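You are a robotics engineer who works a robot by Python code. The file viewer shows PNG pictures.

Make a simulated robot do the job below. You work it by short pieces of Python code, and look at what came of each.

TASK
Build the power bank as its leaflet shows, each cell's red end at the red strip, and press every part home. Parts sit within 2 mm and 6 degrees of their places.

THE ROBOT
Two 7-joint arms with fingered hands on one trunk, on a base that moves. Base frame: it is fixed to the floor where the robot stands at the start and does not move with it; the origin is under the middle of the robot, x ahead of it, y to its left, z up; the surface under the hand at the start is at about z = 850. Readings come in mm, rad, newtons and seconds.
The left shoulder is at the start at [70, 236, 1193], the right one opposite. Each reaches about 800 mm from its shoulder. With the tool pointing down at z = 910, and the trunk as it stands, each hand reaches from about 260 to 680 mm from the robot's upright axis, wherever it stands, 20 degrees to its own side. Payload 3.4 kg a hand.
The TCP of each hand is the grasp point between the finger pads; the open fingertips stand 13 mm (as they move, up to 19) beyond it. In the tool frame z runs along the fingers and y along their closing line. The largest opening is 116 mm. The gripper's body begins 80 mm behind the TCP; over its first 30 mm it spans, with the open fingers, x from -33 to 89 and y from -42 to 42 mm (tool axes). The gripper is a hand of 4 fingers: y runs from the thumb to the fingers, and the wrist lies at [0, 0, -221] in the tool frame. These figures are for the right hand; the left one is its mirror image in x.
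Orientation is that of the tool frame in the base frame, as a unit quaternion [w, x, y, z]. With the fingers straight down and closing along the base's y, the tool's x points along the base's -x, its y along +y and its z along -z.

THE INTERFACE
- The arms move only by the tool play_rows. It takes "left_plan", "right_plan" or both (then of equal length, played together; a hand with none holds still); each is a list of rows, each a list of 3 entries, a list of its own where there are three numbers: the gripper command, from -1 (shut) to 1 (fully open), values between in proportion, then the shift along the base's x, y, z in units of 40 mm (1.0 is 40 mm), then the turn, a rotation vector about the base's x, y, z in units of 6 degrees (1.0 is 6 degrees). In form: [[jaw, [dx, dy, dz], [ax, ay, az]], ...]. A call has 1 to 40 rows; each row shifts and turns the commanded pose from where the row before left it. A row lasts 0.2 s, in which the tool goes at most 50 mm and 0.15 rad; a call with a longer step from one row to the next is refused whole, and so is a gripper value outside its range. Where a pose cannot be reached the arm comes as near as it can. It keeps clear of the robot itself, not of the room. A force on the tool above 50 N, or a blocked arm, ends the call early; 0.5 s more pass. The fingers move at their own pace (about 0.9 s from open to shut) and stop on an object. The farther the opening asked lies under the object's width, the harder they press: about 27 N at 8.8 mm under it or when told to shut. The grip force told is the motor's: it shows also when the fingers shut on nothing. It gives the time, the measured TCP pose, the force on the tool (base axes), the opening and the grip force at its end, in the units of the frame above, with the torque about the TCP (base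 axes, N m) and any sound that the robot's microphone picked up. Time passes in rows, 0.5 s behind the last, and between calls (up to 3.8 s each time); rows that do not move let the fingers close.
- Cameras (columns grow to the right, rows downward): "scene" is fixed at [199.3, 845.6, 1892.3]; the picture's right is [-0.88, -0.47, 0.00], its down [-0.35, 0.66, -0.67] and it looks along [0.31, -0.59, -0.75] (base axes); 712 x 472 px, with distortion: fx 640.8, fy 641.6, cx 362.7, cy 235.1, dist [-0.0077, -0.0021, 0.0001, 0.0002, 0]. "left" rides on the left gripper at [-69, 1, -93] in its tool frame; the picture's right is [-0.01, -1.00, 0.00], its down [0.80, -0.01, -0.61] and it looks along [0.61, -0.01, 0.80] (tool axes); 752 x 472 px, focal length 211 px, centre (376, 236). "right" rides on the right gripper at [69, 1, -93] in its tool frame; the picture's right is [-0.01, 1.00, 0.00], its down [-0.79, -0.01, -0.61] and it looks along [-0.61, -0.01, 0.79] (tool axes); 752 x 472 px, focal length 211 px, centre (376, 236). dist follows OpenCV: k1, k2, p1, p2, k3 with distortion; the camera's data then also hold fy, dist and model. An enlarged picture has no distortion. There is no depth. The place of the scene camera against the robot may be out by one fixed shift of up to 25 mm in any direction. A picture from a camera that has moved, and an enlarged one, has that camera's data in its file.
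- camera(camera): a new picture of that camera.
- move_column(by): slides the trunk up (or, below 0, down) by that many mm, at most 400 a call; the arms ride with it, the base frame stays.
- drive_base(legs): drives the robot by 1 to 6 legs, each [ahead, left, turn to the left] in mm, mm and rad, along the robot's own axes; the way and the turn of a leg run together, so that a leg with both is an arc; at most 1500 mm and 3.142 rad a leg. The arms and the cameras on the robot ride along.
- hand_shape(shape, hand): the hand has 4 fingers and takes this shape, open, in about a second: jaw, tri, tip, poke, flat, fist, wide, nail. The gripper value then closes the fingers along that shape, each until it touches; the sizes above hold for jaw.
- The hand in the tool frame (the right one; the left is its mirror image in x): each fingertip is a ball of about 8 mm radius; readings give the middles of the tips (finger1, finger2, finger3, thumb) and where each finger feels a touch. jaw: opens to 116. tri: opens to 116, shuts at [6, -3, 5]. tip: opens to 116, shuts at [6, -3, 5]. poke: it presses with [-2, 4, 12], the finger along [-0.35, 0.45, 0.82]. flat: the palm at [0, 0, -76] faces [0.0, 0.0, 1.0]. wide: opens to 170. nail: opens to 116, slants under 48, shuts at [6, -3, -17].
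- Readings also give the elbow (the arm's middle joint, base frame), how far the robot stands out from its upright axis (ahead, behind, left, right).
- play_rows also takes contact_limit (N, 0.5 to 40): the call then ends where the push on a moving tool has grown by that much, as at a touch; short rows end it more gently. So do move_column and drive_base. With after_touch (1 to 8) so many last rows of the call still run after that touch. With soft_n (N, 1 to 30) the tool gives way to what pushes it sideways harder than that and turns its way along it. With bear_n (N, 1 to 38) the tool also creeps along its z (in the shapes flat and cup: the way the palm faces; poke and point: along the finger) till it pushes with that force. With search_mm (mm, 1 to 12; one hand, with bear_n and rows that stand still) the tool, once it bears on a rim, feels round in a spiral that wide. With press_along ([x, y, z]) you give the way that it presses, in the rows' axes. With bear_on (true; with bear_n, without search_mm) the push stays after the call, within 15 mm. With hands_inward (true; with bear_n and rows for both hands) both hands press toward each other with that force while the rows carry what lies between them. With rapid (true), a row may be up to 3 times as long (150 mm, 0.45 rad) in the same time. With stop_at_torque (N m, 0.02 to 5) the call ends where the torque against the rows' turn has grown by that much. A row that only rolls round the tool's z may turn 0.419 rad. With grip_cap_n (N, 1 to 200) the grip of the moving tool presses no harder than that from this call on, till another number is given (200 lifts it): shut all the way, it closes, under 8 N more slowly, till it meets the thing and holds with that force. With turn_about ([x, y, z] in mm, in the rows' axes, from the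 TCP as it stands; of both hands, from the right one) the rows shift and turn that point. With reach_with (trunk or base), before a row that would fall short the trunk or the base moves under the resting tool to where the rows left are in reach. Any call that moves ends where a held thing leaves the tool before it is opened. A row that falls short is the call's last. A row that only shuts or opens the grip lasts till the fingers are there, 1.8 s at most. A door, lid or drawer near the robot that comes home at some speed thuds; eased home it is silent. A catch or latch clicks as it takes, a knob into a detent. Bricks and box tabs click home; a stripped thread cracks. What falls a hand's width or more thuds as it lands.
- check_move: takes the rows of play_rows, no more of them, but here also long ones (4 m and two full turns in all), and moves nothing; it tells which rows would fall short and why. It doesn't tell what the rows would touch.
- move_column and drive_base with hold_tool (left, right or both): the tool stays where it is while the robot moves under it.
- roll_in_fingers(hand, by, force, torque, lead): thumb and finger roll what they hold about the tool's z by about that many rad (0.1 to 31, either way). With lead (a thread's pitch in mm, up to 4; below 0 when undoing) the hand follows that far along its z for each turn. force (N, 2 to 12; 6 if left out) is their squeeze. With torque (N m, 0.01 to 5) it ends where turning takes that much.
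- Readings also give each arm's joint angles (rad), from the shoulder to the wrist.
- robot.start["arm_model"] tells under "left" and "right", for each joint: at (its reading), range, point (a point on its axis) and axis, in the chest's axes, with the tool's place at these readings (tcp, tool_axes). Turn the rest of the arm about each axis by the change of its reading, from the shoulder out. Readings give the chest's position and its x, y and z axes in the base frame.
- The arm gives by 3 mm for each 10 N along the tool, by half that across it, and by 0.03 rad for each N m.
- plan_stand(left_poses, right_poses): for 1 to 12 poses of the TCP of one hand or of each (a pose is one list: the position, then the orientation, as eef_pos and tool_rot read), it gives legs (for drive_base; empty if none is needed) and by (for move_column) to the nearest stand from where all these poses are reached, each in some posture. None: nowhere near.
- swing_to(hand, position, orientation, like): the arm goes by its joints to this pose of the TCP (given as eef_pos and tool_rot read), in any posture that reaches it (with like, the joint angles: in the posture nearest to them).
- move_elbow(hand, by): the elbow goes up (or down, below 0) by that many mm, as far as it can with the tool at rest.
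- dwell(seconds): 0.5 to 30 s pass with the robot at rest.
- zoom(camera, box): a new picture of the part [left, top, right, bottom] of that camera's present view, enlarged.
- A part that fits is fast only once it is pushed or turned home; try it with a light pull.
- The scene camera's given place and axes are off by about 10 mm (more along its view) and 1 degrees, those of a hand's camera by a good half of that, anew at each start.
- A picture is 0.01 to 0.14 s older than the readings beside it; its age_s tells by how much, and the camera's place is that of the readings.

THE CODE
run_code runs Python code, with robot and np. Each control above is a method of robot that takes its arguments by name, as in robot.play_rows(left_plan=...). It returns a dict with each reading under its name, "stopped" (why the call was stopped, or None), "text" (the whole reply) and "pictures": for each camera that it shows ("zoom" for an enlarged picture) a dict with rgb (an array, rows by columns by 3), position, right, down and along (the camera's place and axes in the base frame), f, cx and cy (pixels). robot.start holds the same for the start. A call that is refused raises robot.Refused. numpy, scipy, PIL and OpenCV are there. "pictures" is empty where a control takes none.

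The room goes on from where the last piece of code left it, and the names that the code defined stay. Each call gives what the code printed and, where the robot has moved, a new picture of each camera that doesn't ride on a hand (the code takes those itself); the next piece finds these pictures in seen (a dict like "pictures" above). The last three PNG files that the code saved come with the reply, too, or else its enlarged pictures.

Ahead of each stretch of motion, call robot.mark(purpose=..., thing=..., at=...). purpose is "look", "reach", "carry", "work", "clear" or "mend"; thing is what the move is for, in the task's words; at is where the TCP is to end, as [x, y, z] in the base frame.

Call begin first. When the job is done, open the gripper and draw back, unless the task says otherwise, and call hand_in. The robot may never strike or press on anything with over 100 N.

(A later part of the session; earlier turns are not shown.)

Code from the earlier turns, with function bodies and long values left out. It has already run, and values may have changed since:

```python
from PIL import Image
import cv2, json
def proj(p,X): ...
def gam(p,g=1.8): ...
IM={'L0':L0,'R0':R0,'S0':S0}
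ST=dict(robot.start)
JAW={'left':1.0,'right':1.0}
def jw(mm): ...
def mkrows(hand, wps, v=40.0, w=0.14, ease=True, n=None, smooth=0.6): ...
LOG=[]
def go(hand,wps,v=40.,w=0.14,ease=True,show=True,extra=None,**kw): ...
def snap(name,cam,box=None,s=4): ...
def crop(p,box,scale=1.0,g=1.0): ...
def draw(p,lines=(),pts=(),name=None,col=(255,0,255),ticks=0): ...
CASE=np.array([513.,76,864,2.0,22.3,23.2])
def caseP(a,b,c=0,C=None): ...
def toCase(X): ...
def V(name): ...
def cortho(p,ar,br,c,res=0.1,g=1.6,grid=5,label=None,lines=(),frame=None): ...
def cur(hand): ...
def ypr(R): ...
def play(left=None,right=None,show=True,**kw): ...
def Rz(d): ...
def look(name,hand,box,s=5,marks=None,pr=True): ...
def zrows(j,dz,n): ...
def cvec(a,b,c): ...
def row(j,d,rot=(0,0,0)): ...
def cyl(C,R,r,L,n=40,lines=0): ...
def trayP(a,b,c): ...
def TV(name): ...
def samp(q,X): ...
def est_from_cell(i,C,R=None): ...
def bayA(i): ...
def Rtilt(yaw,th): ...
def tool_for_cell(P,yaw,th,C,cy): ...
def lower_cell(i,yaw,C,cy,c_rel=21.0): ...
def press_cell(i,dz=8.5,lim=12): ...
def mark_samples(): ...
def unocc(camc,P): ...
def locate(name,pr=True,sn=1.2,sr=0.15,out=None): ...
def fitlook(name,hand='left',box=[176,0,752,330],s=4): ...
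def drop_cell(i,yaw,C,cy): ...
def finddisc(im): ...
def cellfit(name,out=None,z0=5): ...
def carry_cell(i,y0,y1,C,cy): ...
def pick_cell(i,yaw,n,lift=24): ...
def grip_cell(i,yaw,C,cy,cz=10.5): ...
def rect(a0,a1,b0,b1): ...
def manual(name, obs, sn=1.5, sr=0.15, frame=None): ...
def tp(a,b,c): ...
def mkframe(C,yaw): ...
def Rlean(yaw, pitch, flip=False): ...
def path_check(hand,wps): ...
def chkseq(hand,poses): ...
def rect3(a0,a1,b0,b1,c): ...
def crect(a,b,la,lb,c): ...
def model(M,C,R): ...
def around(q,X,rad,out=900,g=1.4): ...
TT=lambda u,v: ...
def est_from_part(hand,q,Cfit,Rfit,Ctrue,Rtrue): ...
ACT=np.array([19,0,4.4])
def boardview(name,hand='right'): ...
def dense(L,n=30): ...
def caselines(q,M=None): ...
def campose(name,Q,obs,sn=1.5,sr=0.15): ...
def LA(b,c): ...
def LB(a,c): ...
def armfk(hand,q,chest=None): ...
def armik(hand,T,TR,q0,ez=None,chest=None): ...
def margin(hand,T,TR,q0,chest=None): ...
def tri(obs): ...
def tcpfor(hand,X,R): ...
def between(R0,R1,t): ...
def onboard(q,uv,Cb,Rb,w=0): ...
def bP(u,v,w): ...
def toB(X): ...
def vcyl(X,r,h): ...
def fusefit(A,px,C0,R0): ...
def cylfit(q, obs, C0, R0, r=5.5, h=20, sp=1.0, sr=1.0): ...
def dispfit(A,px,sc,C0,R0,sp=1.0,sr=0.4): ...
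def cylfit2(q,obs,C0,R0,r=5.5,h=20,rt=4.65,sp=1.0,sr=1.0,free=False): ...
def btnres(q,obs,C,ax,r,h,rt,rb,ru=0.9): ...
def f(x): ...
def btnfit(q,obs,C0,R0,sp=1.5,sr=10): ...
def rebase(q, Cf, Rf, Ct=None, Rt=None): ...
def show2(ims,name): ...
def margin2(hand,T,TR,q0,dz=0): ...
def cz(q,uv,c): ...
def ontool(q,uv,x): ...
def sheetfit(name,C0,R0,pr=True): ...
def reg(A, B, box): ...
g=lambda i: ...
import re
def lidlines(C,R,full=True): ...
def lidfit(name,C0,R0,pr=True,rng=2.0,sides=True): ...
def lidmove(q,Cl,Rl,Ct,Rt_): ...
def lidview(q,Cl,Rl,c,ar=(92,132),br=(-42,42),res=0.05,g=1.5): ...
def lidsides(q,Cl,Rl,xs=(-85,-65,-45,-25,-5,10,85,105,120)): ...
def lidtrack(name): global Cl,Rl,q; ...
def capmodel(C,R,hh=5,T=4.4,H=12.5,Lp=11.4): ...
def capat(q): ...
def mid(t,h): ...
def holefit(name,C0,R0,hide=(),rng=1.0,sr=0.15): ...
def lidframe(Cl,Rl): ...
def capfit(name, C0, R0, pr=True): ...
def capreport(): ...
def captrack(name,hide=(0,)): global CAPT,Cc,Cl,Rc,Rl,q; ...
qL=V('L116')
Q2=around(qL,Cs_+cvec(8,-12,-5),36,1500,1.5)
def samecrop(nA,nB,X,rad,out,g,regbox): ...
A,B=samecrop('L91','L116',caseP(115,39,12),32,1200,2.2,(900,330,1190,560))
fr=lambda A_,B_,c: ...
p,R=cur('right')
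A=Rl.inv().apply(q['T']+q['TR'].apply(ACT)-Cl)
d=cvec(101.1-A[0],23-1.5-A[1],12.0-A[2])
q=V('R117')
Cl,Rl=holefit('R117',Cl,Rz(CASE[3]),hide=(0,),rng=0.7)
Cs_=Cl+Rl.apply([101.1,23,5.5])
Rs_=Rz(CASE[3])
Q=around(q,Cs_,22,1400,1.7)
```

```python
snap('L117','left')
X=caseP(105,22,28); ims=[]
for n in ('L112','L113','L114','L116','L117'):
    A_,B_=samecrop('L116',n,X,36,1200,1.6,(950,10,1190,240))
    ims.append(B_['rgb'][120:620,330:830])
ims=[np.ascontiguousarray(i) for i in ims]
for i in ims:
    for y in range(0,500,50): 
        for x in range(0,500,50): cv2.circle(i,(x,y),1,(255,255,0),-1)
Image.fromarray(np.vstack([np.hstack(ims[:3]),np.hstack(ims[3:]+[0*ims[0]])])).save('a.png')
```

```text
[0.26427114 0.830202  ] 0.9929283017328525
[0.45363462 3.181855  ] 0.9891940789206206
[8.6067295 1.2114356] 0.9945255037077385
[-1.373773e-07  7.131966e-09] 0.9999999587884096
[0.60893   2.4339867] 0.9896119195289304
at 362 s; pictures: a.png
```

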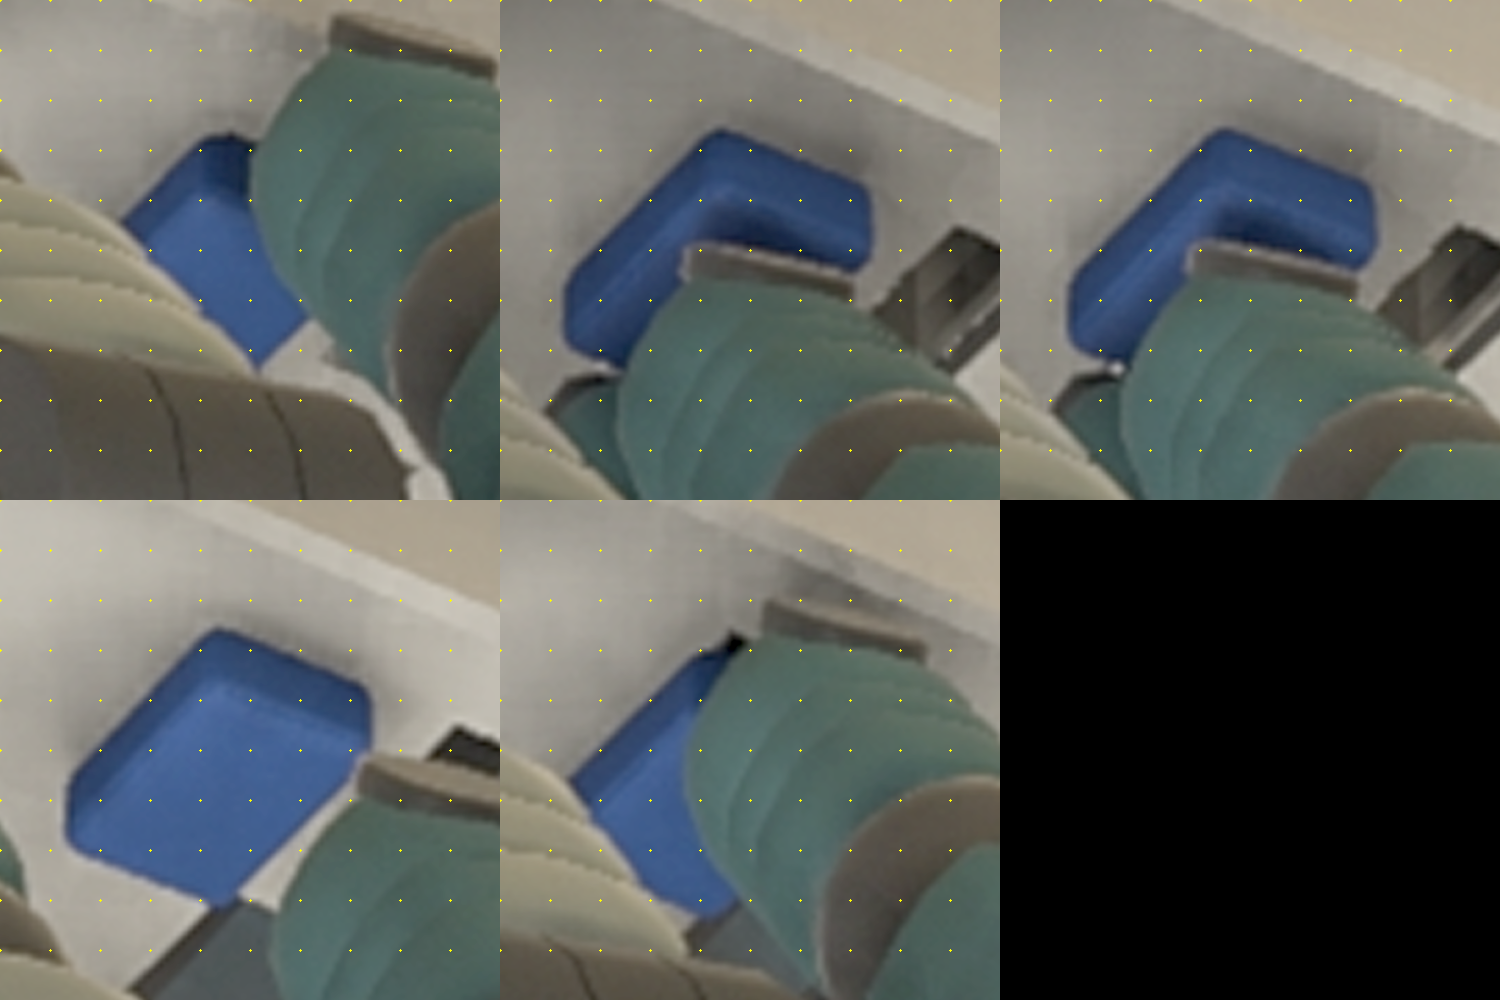

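```python
for k in ('L0','R0','L1','R1','L20','R20','H1','H2','H3','H4','S0','S1','S2','S3'):
    m=IM[k]; print(k,m['rgb'].shape,np.round(m['position']),np.round(m['along'],2))
m=snap('S40','scene',[160,130,285,312],6)
Image.fromarray(cv2.resize(m['rgb'],None,fx=1.4,fy=1.4,interpolation=cv2.INTER_CUBIC)).save('a.png')
v=V('L117'); Image.fromarray(gam(cv2.resize(v['rgb'],None,fx=0.55,fy=0.55,interpolation=cv2.INTER_AREA),1.3)).save('b.png')
```

```text
L0 (920, 1888, 3) [ 573.  242. 1177.] [-0.61 -0.   -0.79]
R0 (1160, 1808, 3) [ 493.  -94. 1192.] [ 0.6  -0.01 -0.8 ]
L1 (1320, 2408, 3) [ 604.  197. 1044.] [-0.61  0.01 -0.79]
R1 (1160, 1808, 3) [ 485. -130. 1178.] [ 0.61 -0.01 -0.8 ]
L20 (990, 2256, 3) [ 663.  337. 1010.] [ 0.03 -0.61 -0.8 ]
R20 (1320, 2208, 3) [ 650. -120. 1178.] [ 0.6  -0.01 -0.8 ]
H1 (1320, 2304, 3) [486.  10. 989.] [-0.23  0.6  -0.77]
H2 (1320, 2304, 3) [502. 149. 992.] [-0.18 -0.62 -0.77]
H3 (1320, 2304, 3) [525. 149. 989.] [-0.18 -0.61 -0.77]
H4 (1320, 2304, 3) [551. 150. 988.] [-0.19 -0.61 -0.77]
S0 (1450, 1600, 3) [ 199.  846. 1892.] [ 0.31 -0.59 -0.75]
S1 (1450, 1600, 3) [ 199.  846. 1892.] [ 0.31 -0.59 -0.75]
S2 (510, 720, 3) [ 199.  846. 1892.] [ 0.31 -0.59 -0.75]
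S3 (570, 660, 3) [ 199.  846. 1892.] [ 0.31 -0.59 -0.75]
at 362 s; pictures: a.png, b.png
```

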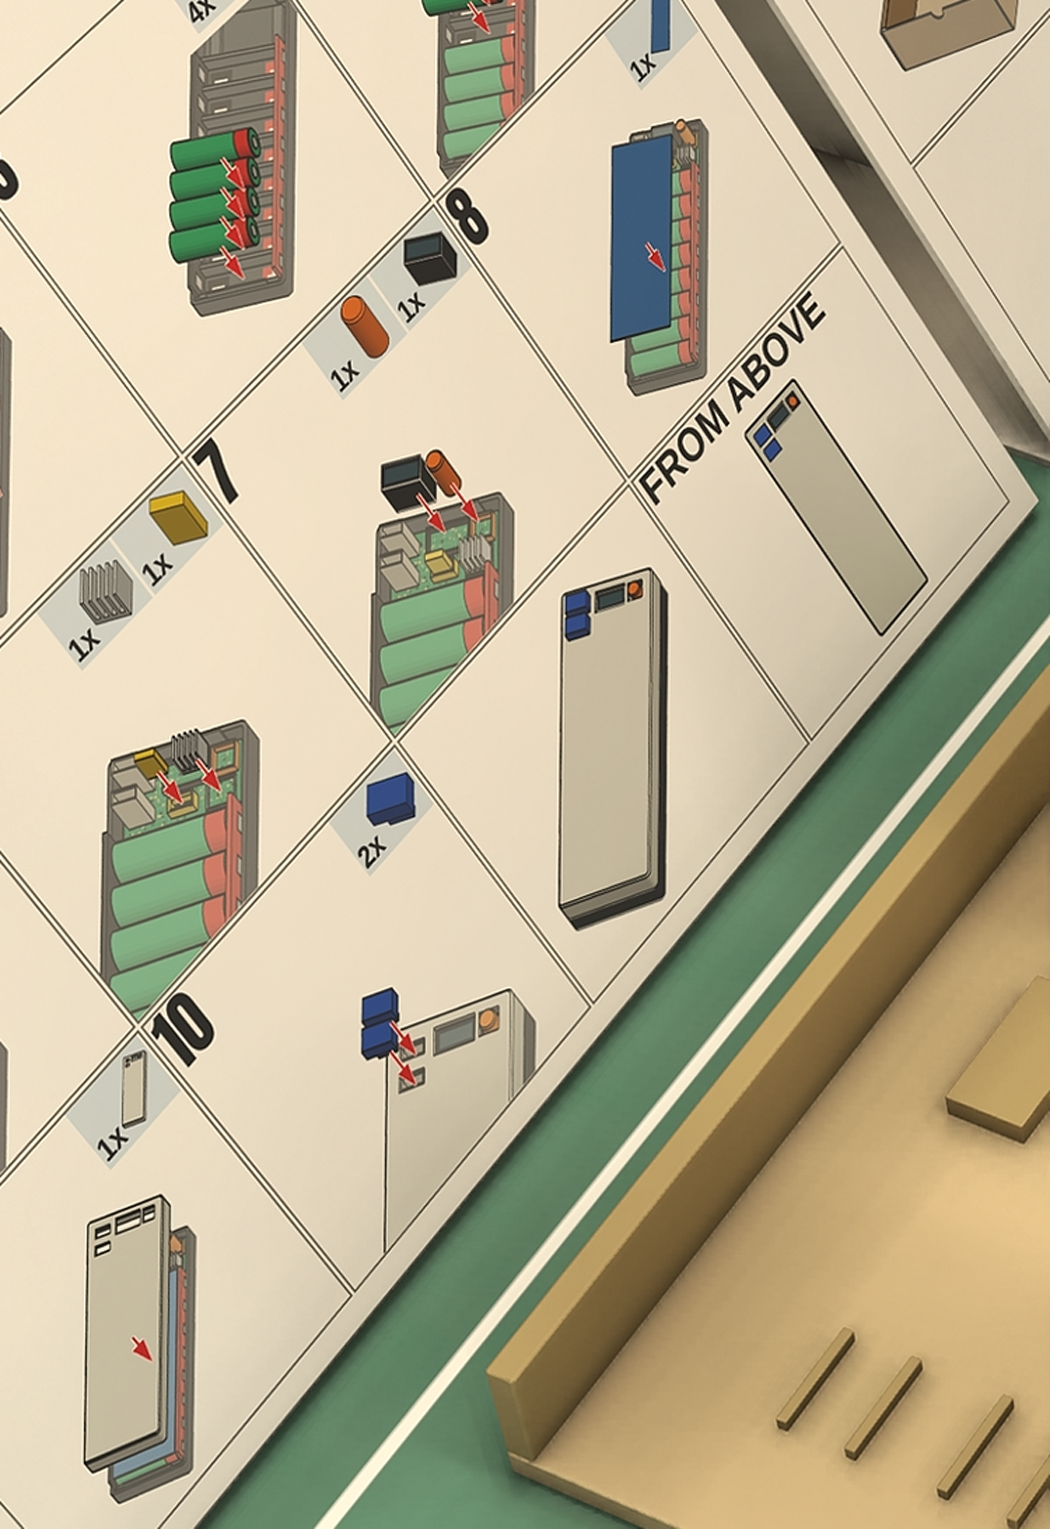

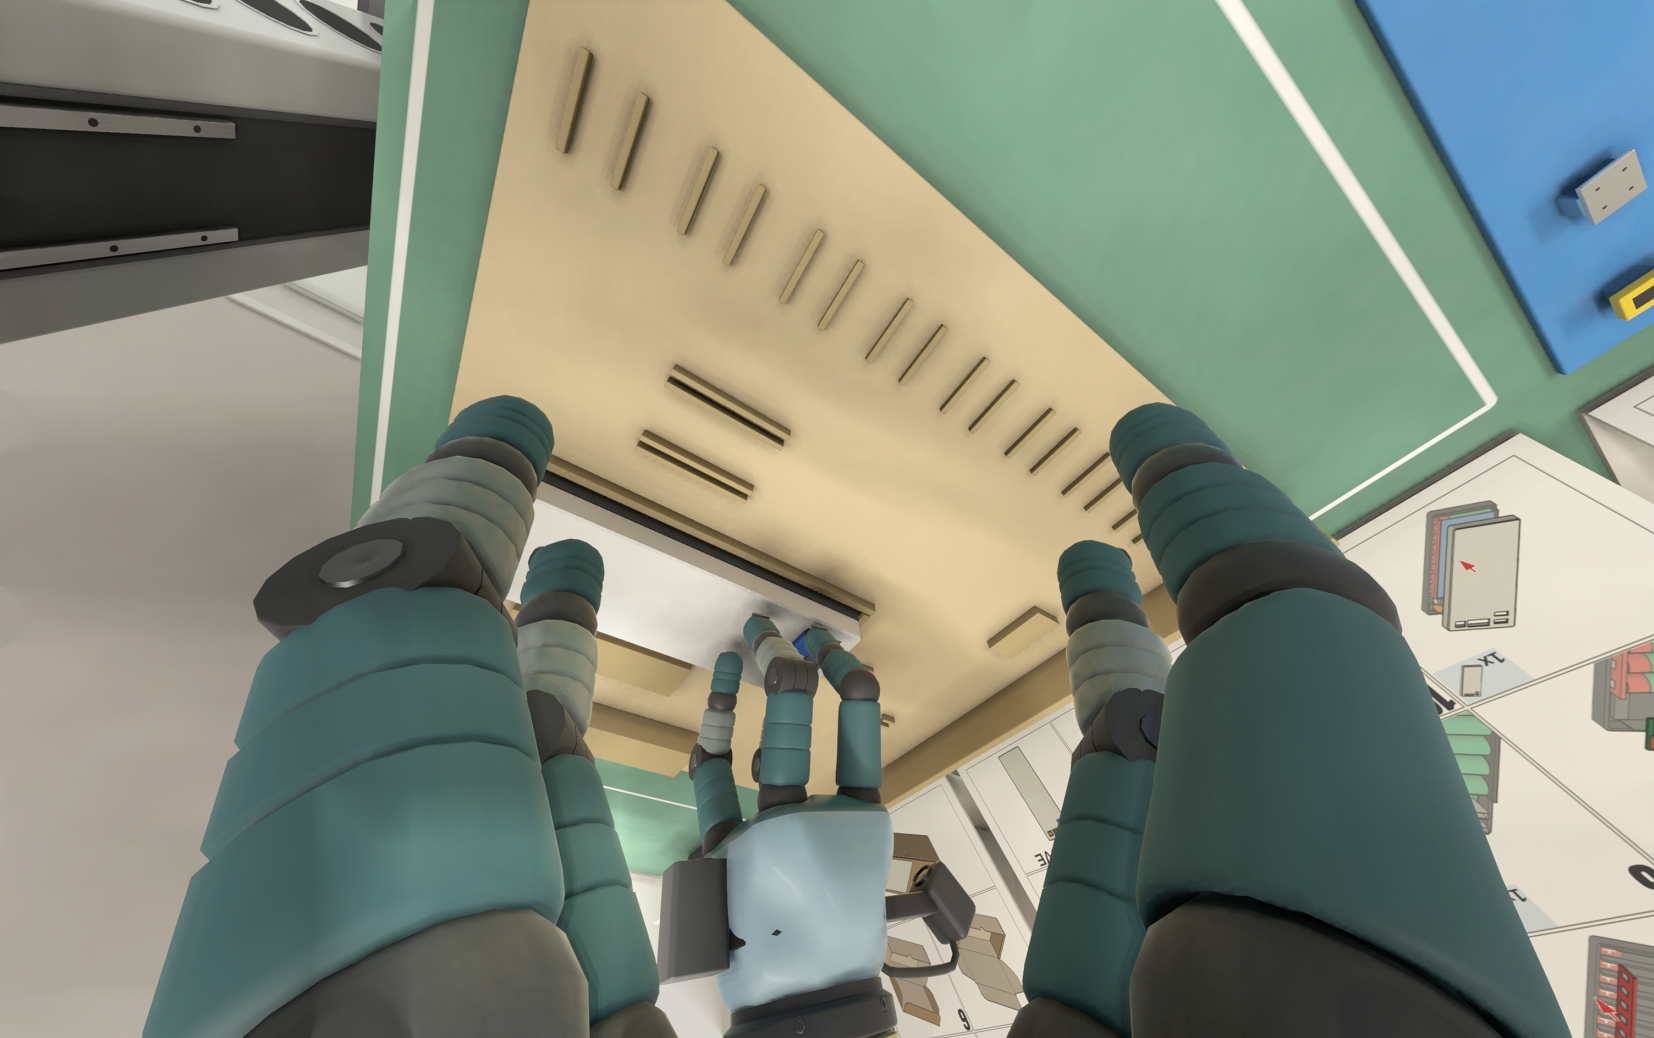

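```python
def logidx(n):
    h='left' if n[0]=='L' else 'right'; T=IM[n].get('tcp')
    out=[]
    for i,(a,kw,t) in enumerate(LOG):
        m=re.search(h+r'_eef_pos: (\[[^\]]*\])',t)
        if m and np.allclose(eval(m.group(1)),T,atol=0.01): out.append(i)
    return out
for n in IM:
    if n[0] in 'LR' and 'tcp' in IM[n] and n[1:].isdigit() and 26<=int(n[1:])<=63: print(n,logidx(n)[:4],np.round(toCase(IM[n]['tcp'])),end=' | ')
```

```text
R26 [85] [115.  23.  55.] | L26 [85] [ 14. 157.  78.] | R30 [86] [115.  24.  47.] | L30 [86] [ 14. 157.  78.] | R31 [] [114.  24.  48.] | L31 [] [ 14. 157.  79.] | R32 [87] [112.  23.  43.] | L32 [87] [ 14. 157.  78.] | R33 [88] [111.  23.  33.] | L33 [88] [ 13. 158.  78.] | L34 [91] [-14.  80.  32.] | R34 [91] [189. -15.  41.] | L35 [92] [-15.  83.  11.] | R35 [92] [188. -13.  18.] | L36 [93] [-14.  81.  12.] | R36 [93] [189. -15.  19.] | L37 [94] [-14.  80.  11.] | R37 [94] [190. -16.  18.] | L38 [95] [-13.  80.  23.] | R38 [95] [189. -16.  32.] | L39 [96] [122. -24.  40.] | R39 [96] [ 103. -120.   88.] | L40 [97] [120. -20.  25.] | R40 [97, 99, 100] [ 102. -120.   87.] | L41 [98] [121. -20.  24.] | L42 [99] [121. -20.  25.] | L43 [101] [120. -21.  29.] | L44 [102] [283. 122.  45.] | R44 [102] [99. 14. 42.] | R45 [103] [103.  16.  32.] | R46 [104] [102.  16.  29.] | R47 [105] [103.  17.  29.] | R48 [106] [104.  15.  31.] | R49 [107] [101.  16.  39.] | R50 [108] [101.  16.  36.] | L45 [108] [283. 121.  45.] | L46 [109] [283. 123.  27.] | R51 [109] [199. -86.  39.] | L47 [110, 111] [283. 123.  27.] | R52 [110] [197. -86.  20.] | L48 [112] [284. 123.  41.] | R53 [112] [199. -85.  34.] | L49 [113] [133. -24.  48.] | R54 [113] [ 123. -123.   62.] | L50 [114] [130. -23.  39.] | L51 [115] [131. -24.  40.] | R55 [115] [ 123. -123.   62.] |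 L52 [116] [129. -23.  37.] | L53 [117] [134. -23.  37.] | L54 [118] [130. -23.  32.] | L55 [119] [131. -23.  33.] | L56 [121] [ 21. 165. 125.] | R56 [121] [120.  15.  43.] | L57 [122, 124] [ 21. 165. 125.] | R57 [122] [118.  17.  35.] | L58 [123, 125, 139, 141] [ 21. 165. 125.] | R58 [123] [119.  16.  34.] | L59 [122, 124] [ 21. 165. 125.] | R59 [124] [119.  16.  34.] | R60 [126] [118.  16.  40.] | L61 [126, 127] [ 21. 165. 125.] | R62 [128] [  4. -95.  32.] | L62 [128, 129, 136] [ 21. 165. 125.] | R63 [129] [  3. -95.  18.] |
at 362 s; pictures: none, as the robot has not moved
```

```python
for i in range(121,128):
    a,kw,t=LOG[i]; w=a['right_plan']; print(i,len(w),[round(x[0],2) for x in w],np.round(np.sum([x[1] for x in w],0)*40,1),kw)
X=caseP(115,0,18); ims=[]
for n in ('L58','L59','L61','L62'):
    A_,B_=samecrop('L62',n,X,40,900,1.6,(450,20,880,200))
    ims.append(np.ascontiguousarray(B_['rgb']))
for i in ims:
    for y in range(0,675,50): 
        for x in range(0,900,50): cv2.circle(i,(x,y),1,(255,255,0),-1)
Image.fromarray(np.vstack([np.hstack(ims[:2]),np.hstack(ims[2:])])).save('a.png')
```

```text
121 14 [-1.0, -1.0, -1.0, -1.0, -1.0, -1.0, -1.0, -1.0, -1.0, -1.0, -1.0, -1.0, -1.0, -1.0] [ -9.1 139.2 -19.1] {}
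122 4 [-1.0, -1.0, -1.0, -1.0] [-0.4  1.1 -8.5] {'contact_limit': 2.5}
123 2 [-1.0, -1.0] [ 0.  -1.1 -1.2] {'contact_limit': 2.5}
124 4 [-0.88, -0.81, -0.74, -0.69] [0. 0. 0.] {}
125 4 [-0.72, -0.9, -1.0, -1.0] [-1.  -0.5  7. ] {}
126 6 [-1.0, -1.0, -1.0, -1.0, -1.0, -1.0] [ 0.  0. -9.] {'contact_limit': 7}
127 2 [-1.0, -1.0] [ 0.  0. 22.] {}
[0.0690399  0.37033603] 0.8847871529255984
[-1.359621   1.1447842] 0.8188594907569614
[-0.02441095  1.4237411 ] 0.9138596635955546
[2.3092157e-09 4.2675348e-09] 0.9999999977572124
at 362 s; pictures: a.png
```

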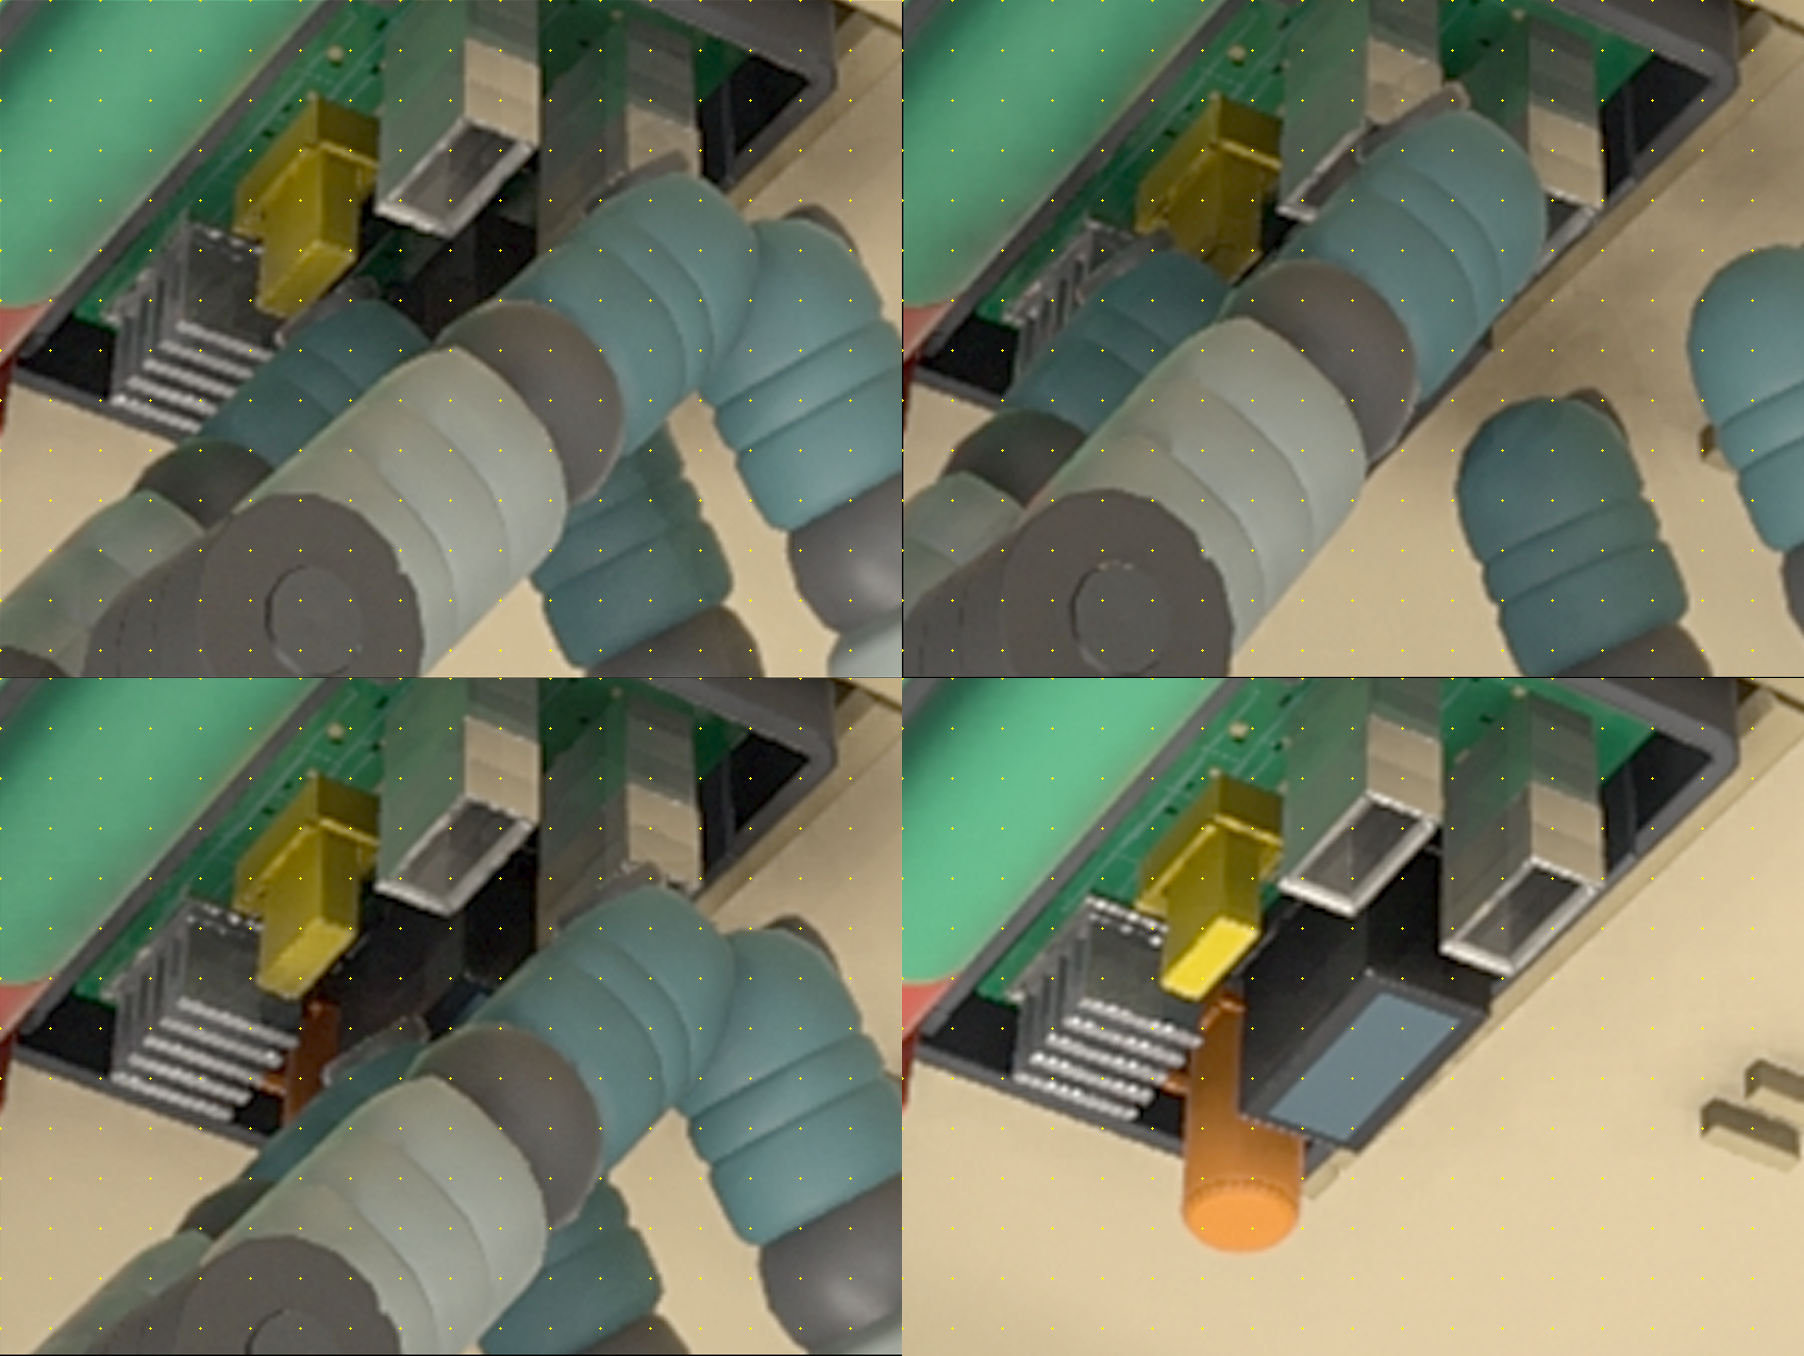

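```python
for i in range(104,110):
    a,kw,t=LOG[i]; w=a['right_plan']; print(i,len(w),[round(x[0],2) for x in w][-4:],np.round(np.sum([x[1] for x in w],0)*40,1),kw)
show2([cortho(V(n),(98,132),(-34,18),22.3,0.06,2.0,2) for n in ('R59','R60')],'b.png')
show2([cortho(V(n),(85,118),(-20,16),17,0.06,1.6,2) for n in ('R48','R49','R50')],'c.png')
print([np.round(toCase(V(n)['position'])) for n in ('R59','R60','R48','R49','R50')])
```

```text
104 2 [-1.0, -1.0] [-1.1 -0.  -2. ] {'contact_limit': 2.5}
105 4 [-1.0, -1.0, -1.0, -1.0] [ 0.  0. -3.] {'contact_limit': 2.5}
106 4 [-0.97, -0.91, -0.86, -0.84] [0.  0.  1.7] {}
107 3 [-0.84, -0.93, -1.0] [-0.8 -0.   8.5] {}
108 6 [-1.0, -1.0, -1.0, -1.0] [ 0.  0. -9.] {'contact_limit': 7}
109 10 [-0.62, -0.56, -0.55, -0.55] [ 99.8 -98.2   4.7] {}
[array([118., -64., 111.]), array([117., -66., 116.]), array([102., -76.,  91.]), array([101., -76., 100.]), array([100., -77.,  98.])]
at 362 s; pictures: b.png, c.png
```

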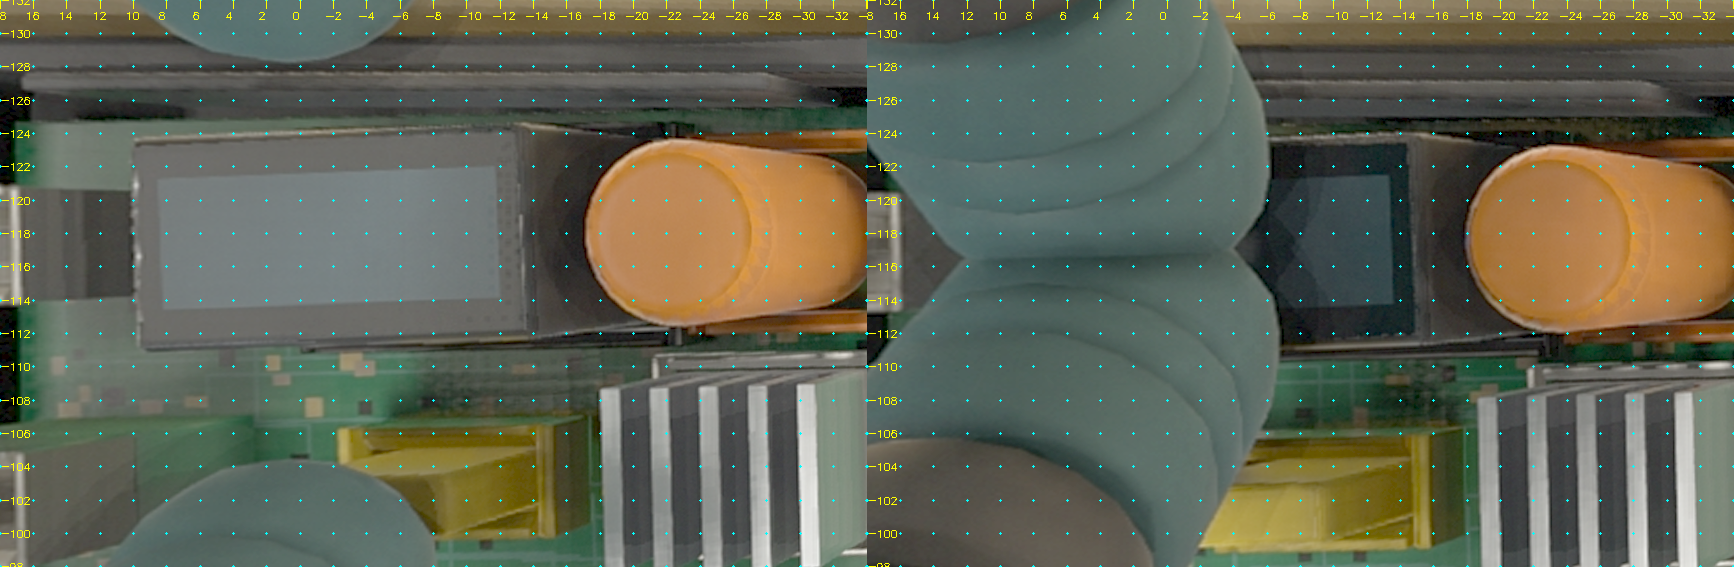

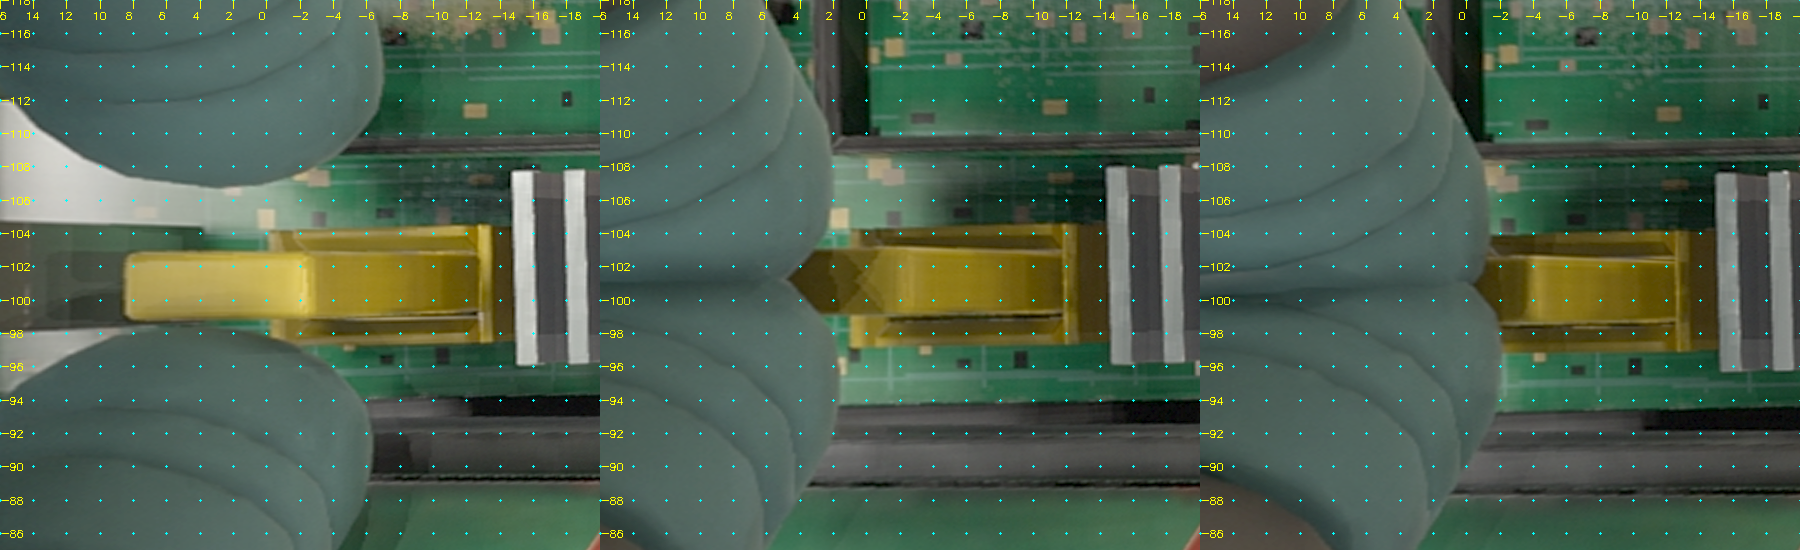

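```python
p,R=cur('right')
A=Rl.inv().apply(q['T']+q['TR'].apply(ACT)-Cl)
d=cvec(101.1-A[0],22.9-A[1],-0.2)
robot.mark(purpose='mend',thing='blue cap',at=[float(x) for x in p+d])
r=play(right=[row(jw(21),d*0.5),row(jw(17),d*0.5),row(jw(13),[0,0,0]),row(jw(9),[0,0,0])],grip_cap_n=2.5)
def capon(name,a0=101.1,hide=(0,),pic='a.png'):
    global q,Cl,Rl
    q=V(name)
    Cl,Rl=holefit(name,Cl,Rz(CASE[3]),hide=hide,rng=2.2); Cl,Rl=holefit(name,Cl,Rz(CASE[3]),hide=hide,rng=0.7)
    print('ACT',Rl.inv().apply(q['T']+q['TR'].apply(ACT)-Cl))
    Image.fromarray(cortho(q,(90,128),(6,40),5.0,0.035,1.6,1,frame=lidframe(Cl,Rl),lines=[[(a-5.7,14.3),(a+5.7,14.3),(a+5.7,31.7),(a-5.7,31.7),(a-5.7,14.3)] for a in (101.1,117.1)])).save(pic)
snap('R118','right'); capon('R118')
```

```text
t=363.5 stopped=None
  left pos [527.3, 246.4, 985.5] ypr [ 1.2497e+02 -6.0000e-02 -3.6000e-01] F [-0.6, 0.3, 0.3] M [-0.01, -0.03, 0.01] open 115.8 grip 0.1 elbow [373.8, 488.9, 1102.5]
  right pos [594.5, 104.4, 906.7] ypr [-176.62  -10.9    -0.44] F [0.5, -0.4, 1.3] M [0.03, 0.0, 0.0] open 11.2 grip 2.5 elbow [503.4, -169.4, 1091.8]
  * left_mean force : [0.11, 0.03, 0.04]
  * right_mean force : [-0.18, 0.1, 0.47]
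  * right_touch : [[19.6, 9.3, 9.4], None, None, [20.4, -8.8, 10.0]]
  * right joints allow a turn about the tool's z of : [3.316, -2.618]
  est right [594.6 105.5 905.5] case [83.3 23.3 44. ] reading in case [83.2 22.1 45.2]
pos(case) [109.98   1.49  24.14] ypr(case) [ 0.01 -0.03 -0.01] sd [0.08 0.05 0.15 0.13 0.15 0.09]
 res [-0.02 -0.13 -0.08 -0.08 -0.01  0.05  0.05  0.05  0.02  0.02  0.02 -0.26
  0.09  0.04  0.04  0.05  0.05  0.05  0.05 -0.01 -0.01 -0.01 -0.01  0.01
  0.01  0.01  0.01 -0.01 -0.06 -0.06 -0.06 -0.02 -0.02 -0.02 -0.02  0.01
  0.06  0.01  0.01  0.06  0.06  0.06  0.06 -0.06 -0.01 -0.01 -0.01]
pos(case) [110.03   1.53  24.23] ypr(case) [-0.01 -0.01 -0.  ] sd [0.08 0.05 0.15 0.13 0.15 0.09]
 res [-0.11 -0.09 -0.07 -0.09  0.04  0.04  0.02  0.04 -0.02  0.02 -0.03 -0.
 -0.04  0.09  0.04  0.05  0.07  0.05  0.07  0.    0.01  0.01  0.02  0.02
 -0.02 -0.02  0.01  0.01 -0.03 -0.04 -0.04 -0.06 -0.05 -0.03 -0.05 -0.02
  0.    0.05  0.02  0.02  0.06 -0.01  0.07  0.02 -0.02  0.03 -0.02 -0.01]
ACT [101.47719869  22.1400219   11.83830052]
at 364 s; pictures: scene, a.png
```

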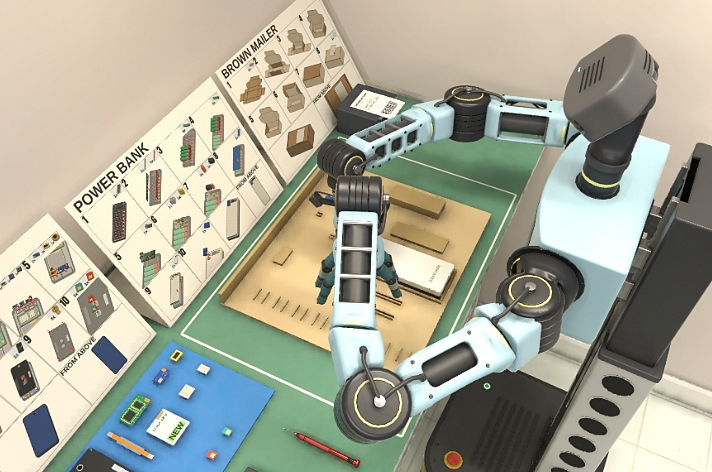

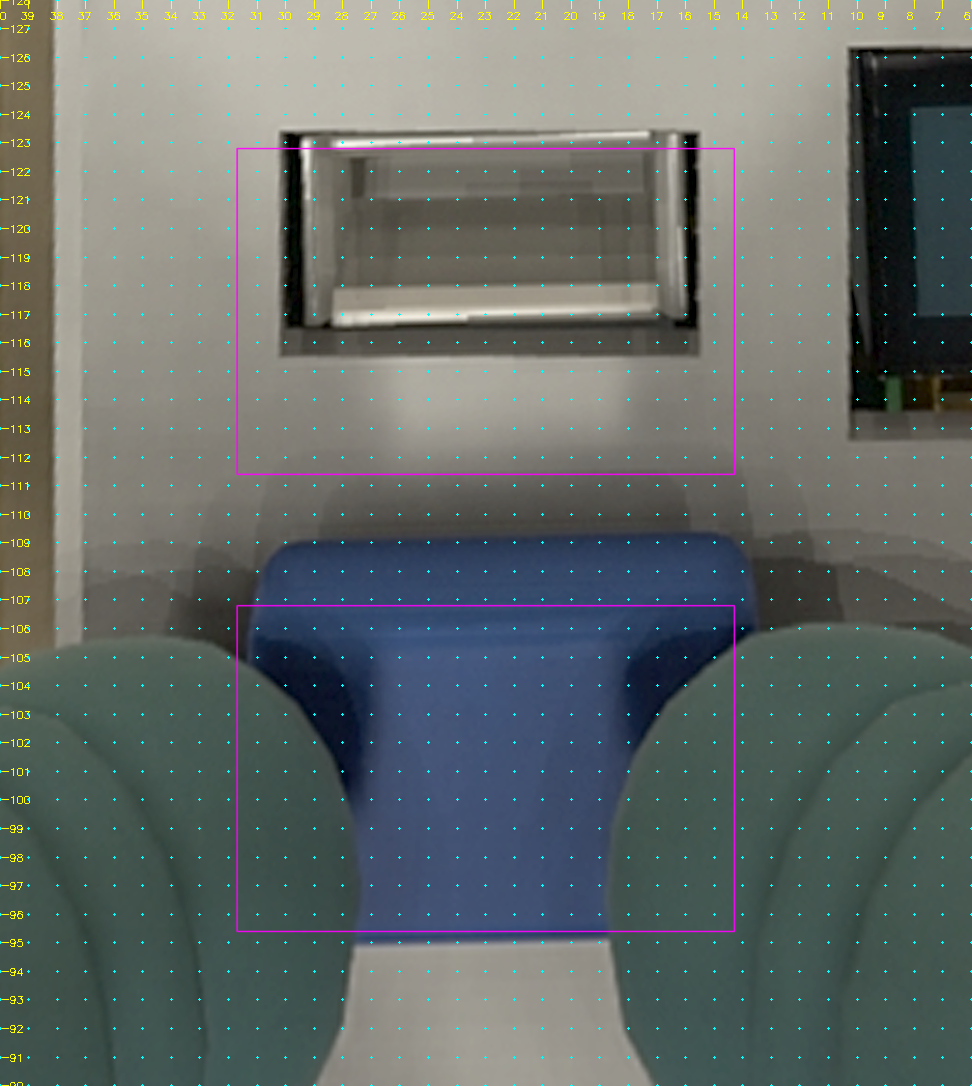

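```python
Rp2=Rlean(270+CASE[3],11); q0=np.array(ST['right_joint angles'])
for nm,X,R_ in (('cap2',caseP(228.7,-105.3,8.5),Rp2),('cap2h',caseP(228.7,-105.3,30),Rp2),('mid',caseP(170,-40,52),Rlean(227,11))):
    T=tcpfor('right',X,R_); print(nm,np.round(T),margin('right',T,R_,q0))
p,R=cur('right')
Th=tcpfor('right',caseP(228.7,-105.3,28),Rp2)
def mid2(t,h,j,p=p,R=R,Tn=Th,Rn=Rp2):
    Rm=between(R,Rn,t); a0=p+R.apply(ACT); a1=Tn+Rn.apply(ACT); X=a0*(1-t)+a1*t; X[2]=CASE[2]+h
    return (tcpfor('right',X,Rm),Rm,j)
wps=[(p+np.array([0,0,2]),None,jw(20)),mid2(0.04,50,jw(26)),mid2(0.4,54,jw(34)),mid2(0.85,42,jw(34)),(Th,Rp2,jw(34))]
rows=mkrows('right',wps,28,0.145); print(len(rows)); print(robot.check_move(right_plan=rows)['text'])
```

```text
cap2 [745. -36. 878.] (np.float64(0.255), array([ 1.46, -0.05, -1.37,  0.73, -1.95,  1.75, -2.44]), array([ 504., -182., 1085.]))
cap2h [745. -36. 899.] (np.float64(0.176), array([ 1.44, -0.07, -1.22,  0.73, -2.07,  1.83, -2.46]), array([ 503., -179., 1085.]))
mid [671.  32. 921.] (np.float64(0.034), array([ 1.44, -0.14, -1.19,  0.86, -1.92,  1.97, -1.46]), array([ 500., -160., 1085.]))
13
every row is in reach
right fingertips at the last pose, as now bent (base frame): [[755.0, -18.0, 889.0], [754.0, -55.0, 898.0], [735.0, -56.0, 898.0], [732.0, -19.0, 889.0]]
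at 364 s; pictures: scene
```

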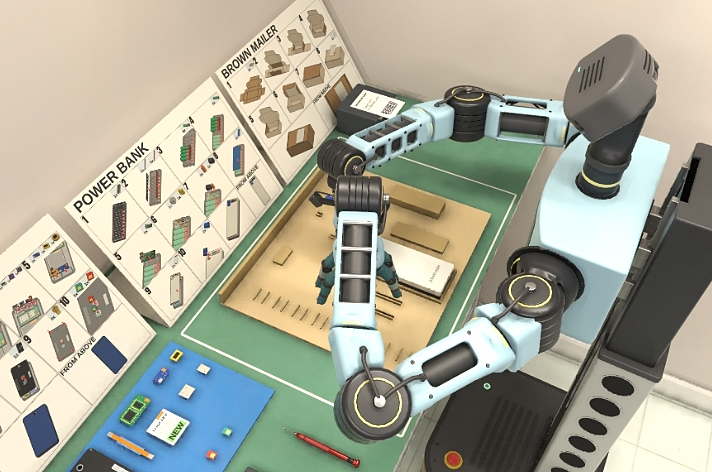

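```python
robot.mark(purpose='reach',thing='blue cap',at=[float(x) for x in Th])
wps=[mid2(0.02,48,jw(24)),mid2(0.4,50,jw(34)),mid2(0.85,38,jw(34)),(Th,Rp2,jw(34))]
JAW['right']=jw(20)
rows=[row(jw(16),[0,0,0]),row(jw(20),[0,0,0])]+mkrows('right',wps,24,0.145)
r=play(right=rows,grip_cap_n=8)
snap('R119','right'); q=V('R119'); print(toCase(q['T']+q['TR'].apply(ACT)),ypr(q['TR']))
Image.fromarray(cortho(q,(205,250),(-125,-45),9.7,0.06,1.3,2)).save('b.png')
```

```text
t=367.6 stopped=None
  left pos [527.4, 246.4, 985.5] ypr [ 1.2497e+02 -6.0000e-02 -3.6000e-01] F [0.4, -0.4, 0.5] M [-0.04, 0.03, 0.0] open 115.8 grip 0.0 elbow [372.7, 488.6, 1102.0]
  right pos [746.0, -37.0, 896.8] ypr [-8.788e+01 -1.103e+01 -4.000e-02] F [0.2, -0.4, -1.1] M [-0.01, 0.02, -0.04] open 32.8 grip 0.0 elbow [508.3, -189.9, 1116.2]
  * right joints allow a turn about the tool's z of : [5.411, -0.524]
  * heard : snap
  est right [744.8 -35.9 897.4] case [ 228.7 -123.1   35.9] reading in case [ 229.8 -124.3   35.3]
[ 228.86429171 -106.32270183   28.48298126] [-8.79419379e+01 -1.10589946e+01  5.96904911e-02]
at 368 s; pictures: scene, b.png
```

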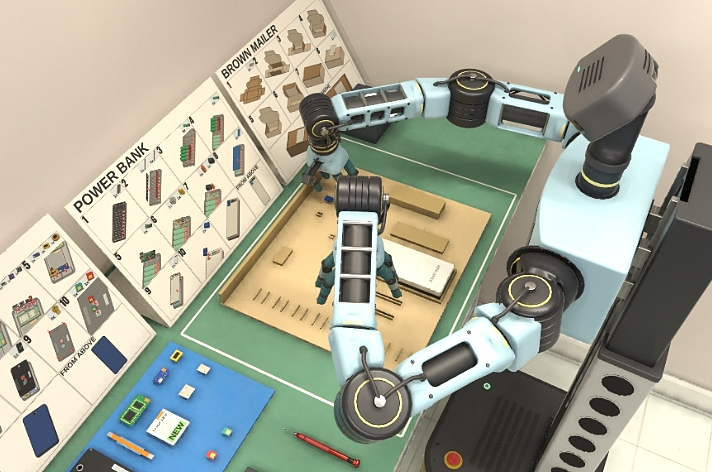

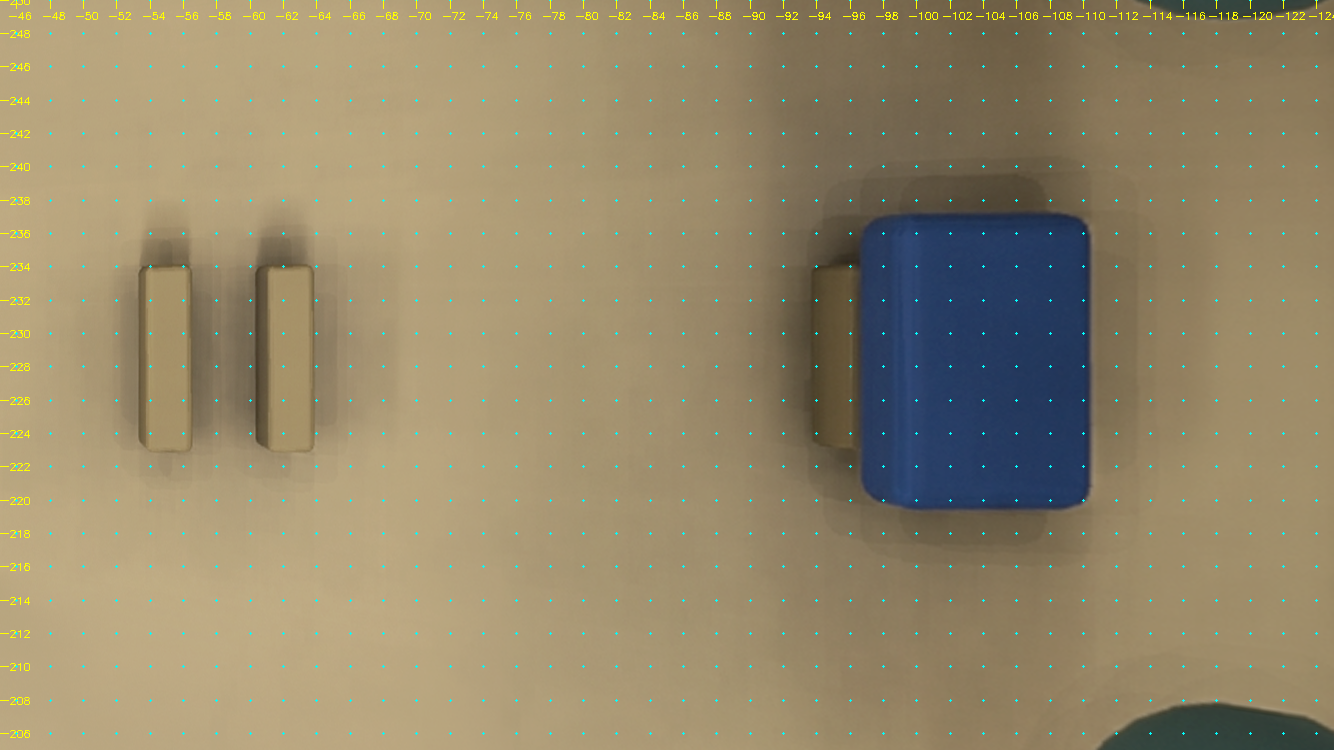

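```python
snap('L119','left'); ims=[]
X=caseP(105,22,28)
for n in ('L116','L119'):
    A_,B_=samecrop('L116',n,X,36,1200,1.6,(950,10,1190,240))
    i=np.ascontiguousarray(B_['rgb'][0:700,250:1200])
    for y in range(0,700,50): 
        for x in range(0,950,50): cv2.circle(i,(x,y),1,(255,255,0),-1)
    ims.append(i)
show2(ims,'a.png')
print(LOG[-1][2][-500:])
```

```text
[-1.373773e-07  7.131966e-09] 0.9999999587884096
[0.18794817 1.705677  ] 0.9771940585123878
4.9], [-19.2, -25.0, 5.8], [18.3, -24.9, 4.0]]
right_joint angles: [1.583, -0.016, -1.567, 0.784, -1.705, 1.71, -2.393]
right_elbow: [508.3, -189.9, 1116.2]
right joints allow a turn about the tool's z of: [5.411, -0.524]
trunk travel left (down, up): [-616.0, 324.0]
robot x, y, heading: [167.7, 13.3, -0.003]
stands out: [642.0, 263.0, 547.0, 288.0]
chest position: [168.5, 14.2, 1109.2]
chest axes: [[1.0, -0.0046, -0.003], [0.0046, 1.0, -0.0012], [0.003, 0.0012, 1.0]]
heard: snap
stops so far: 1
at 368 s; pictures: a.png
```

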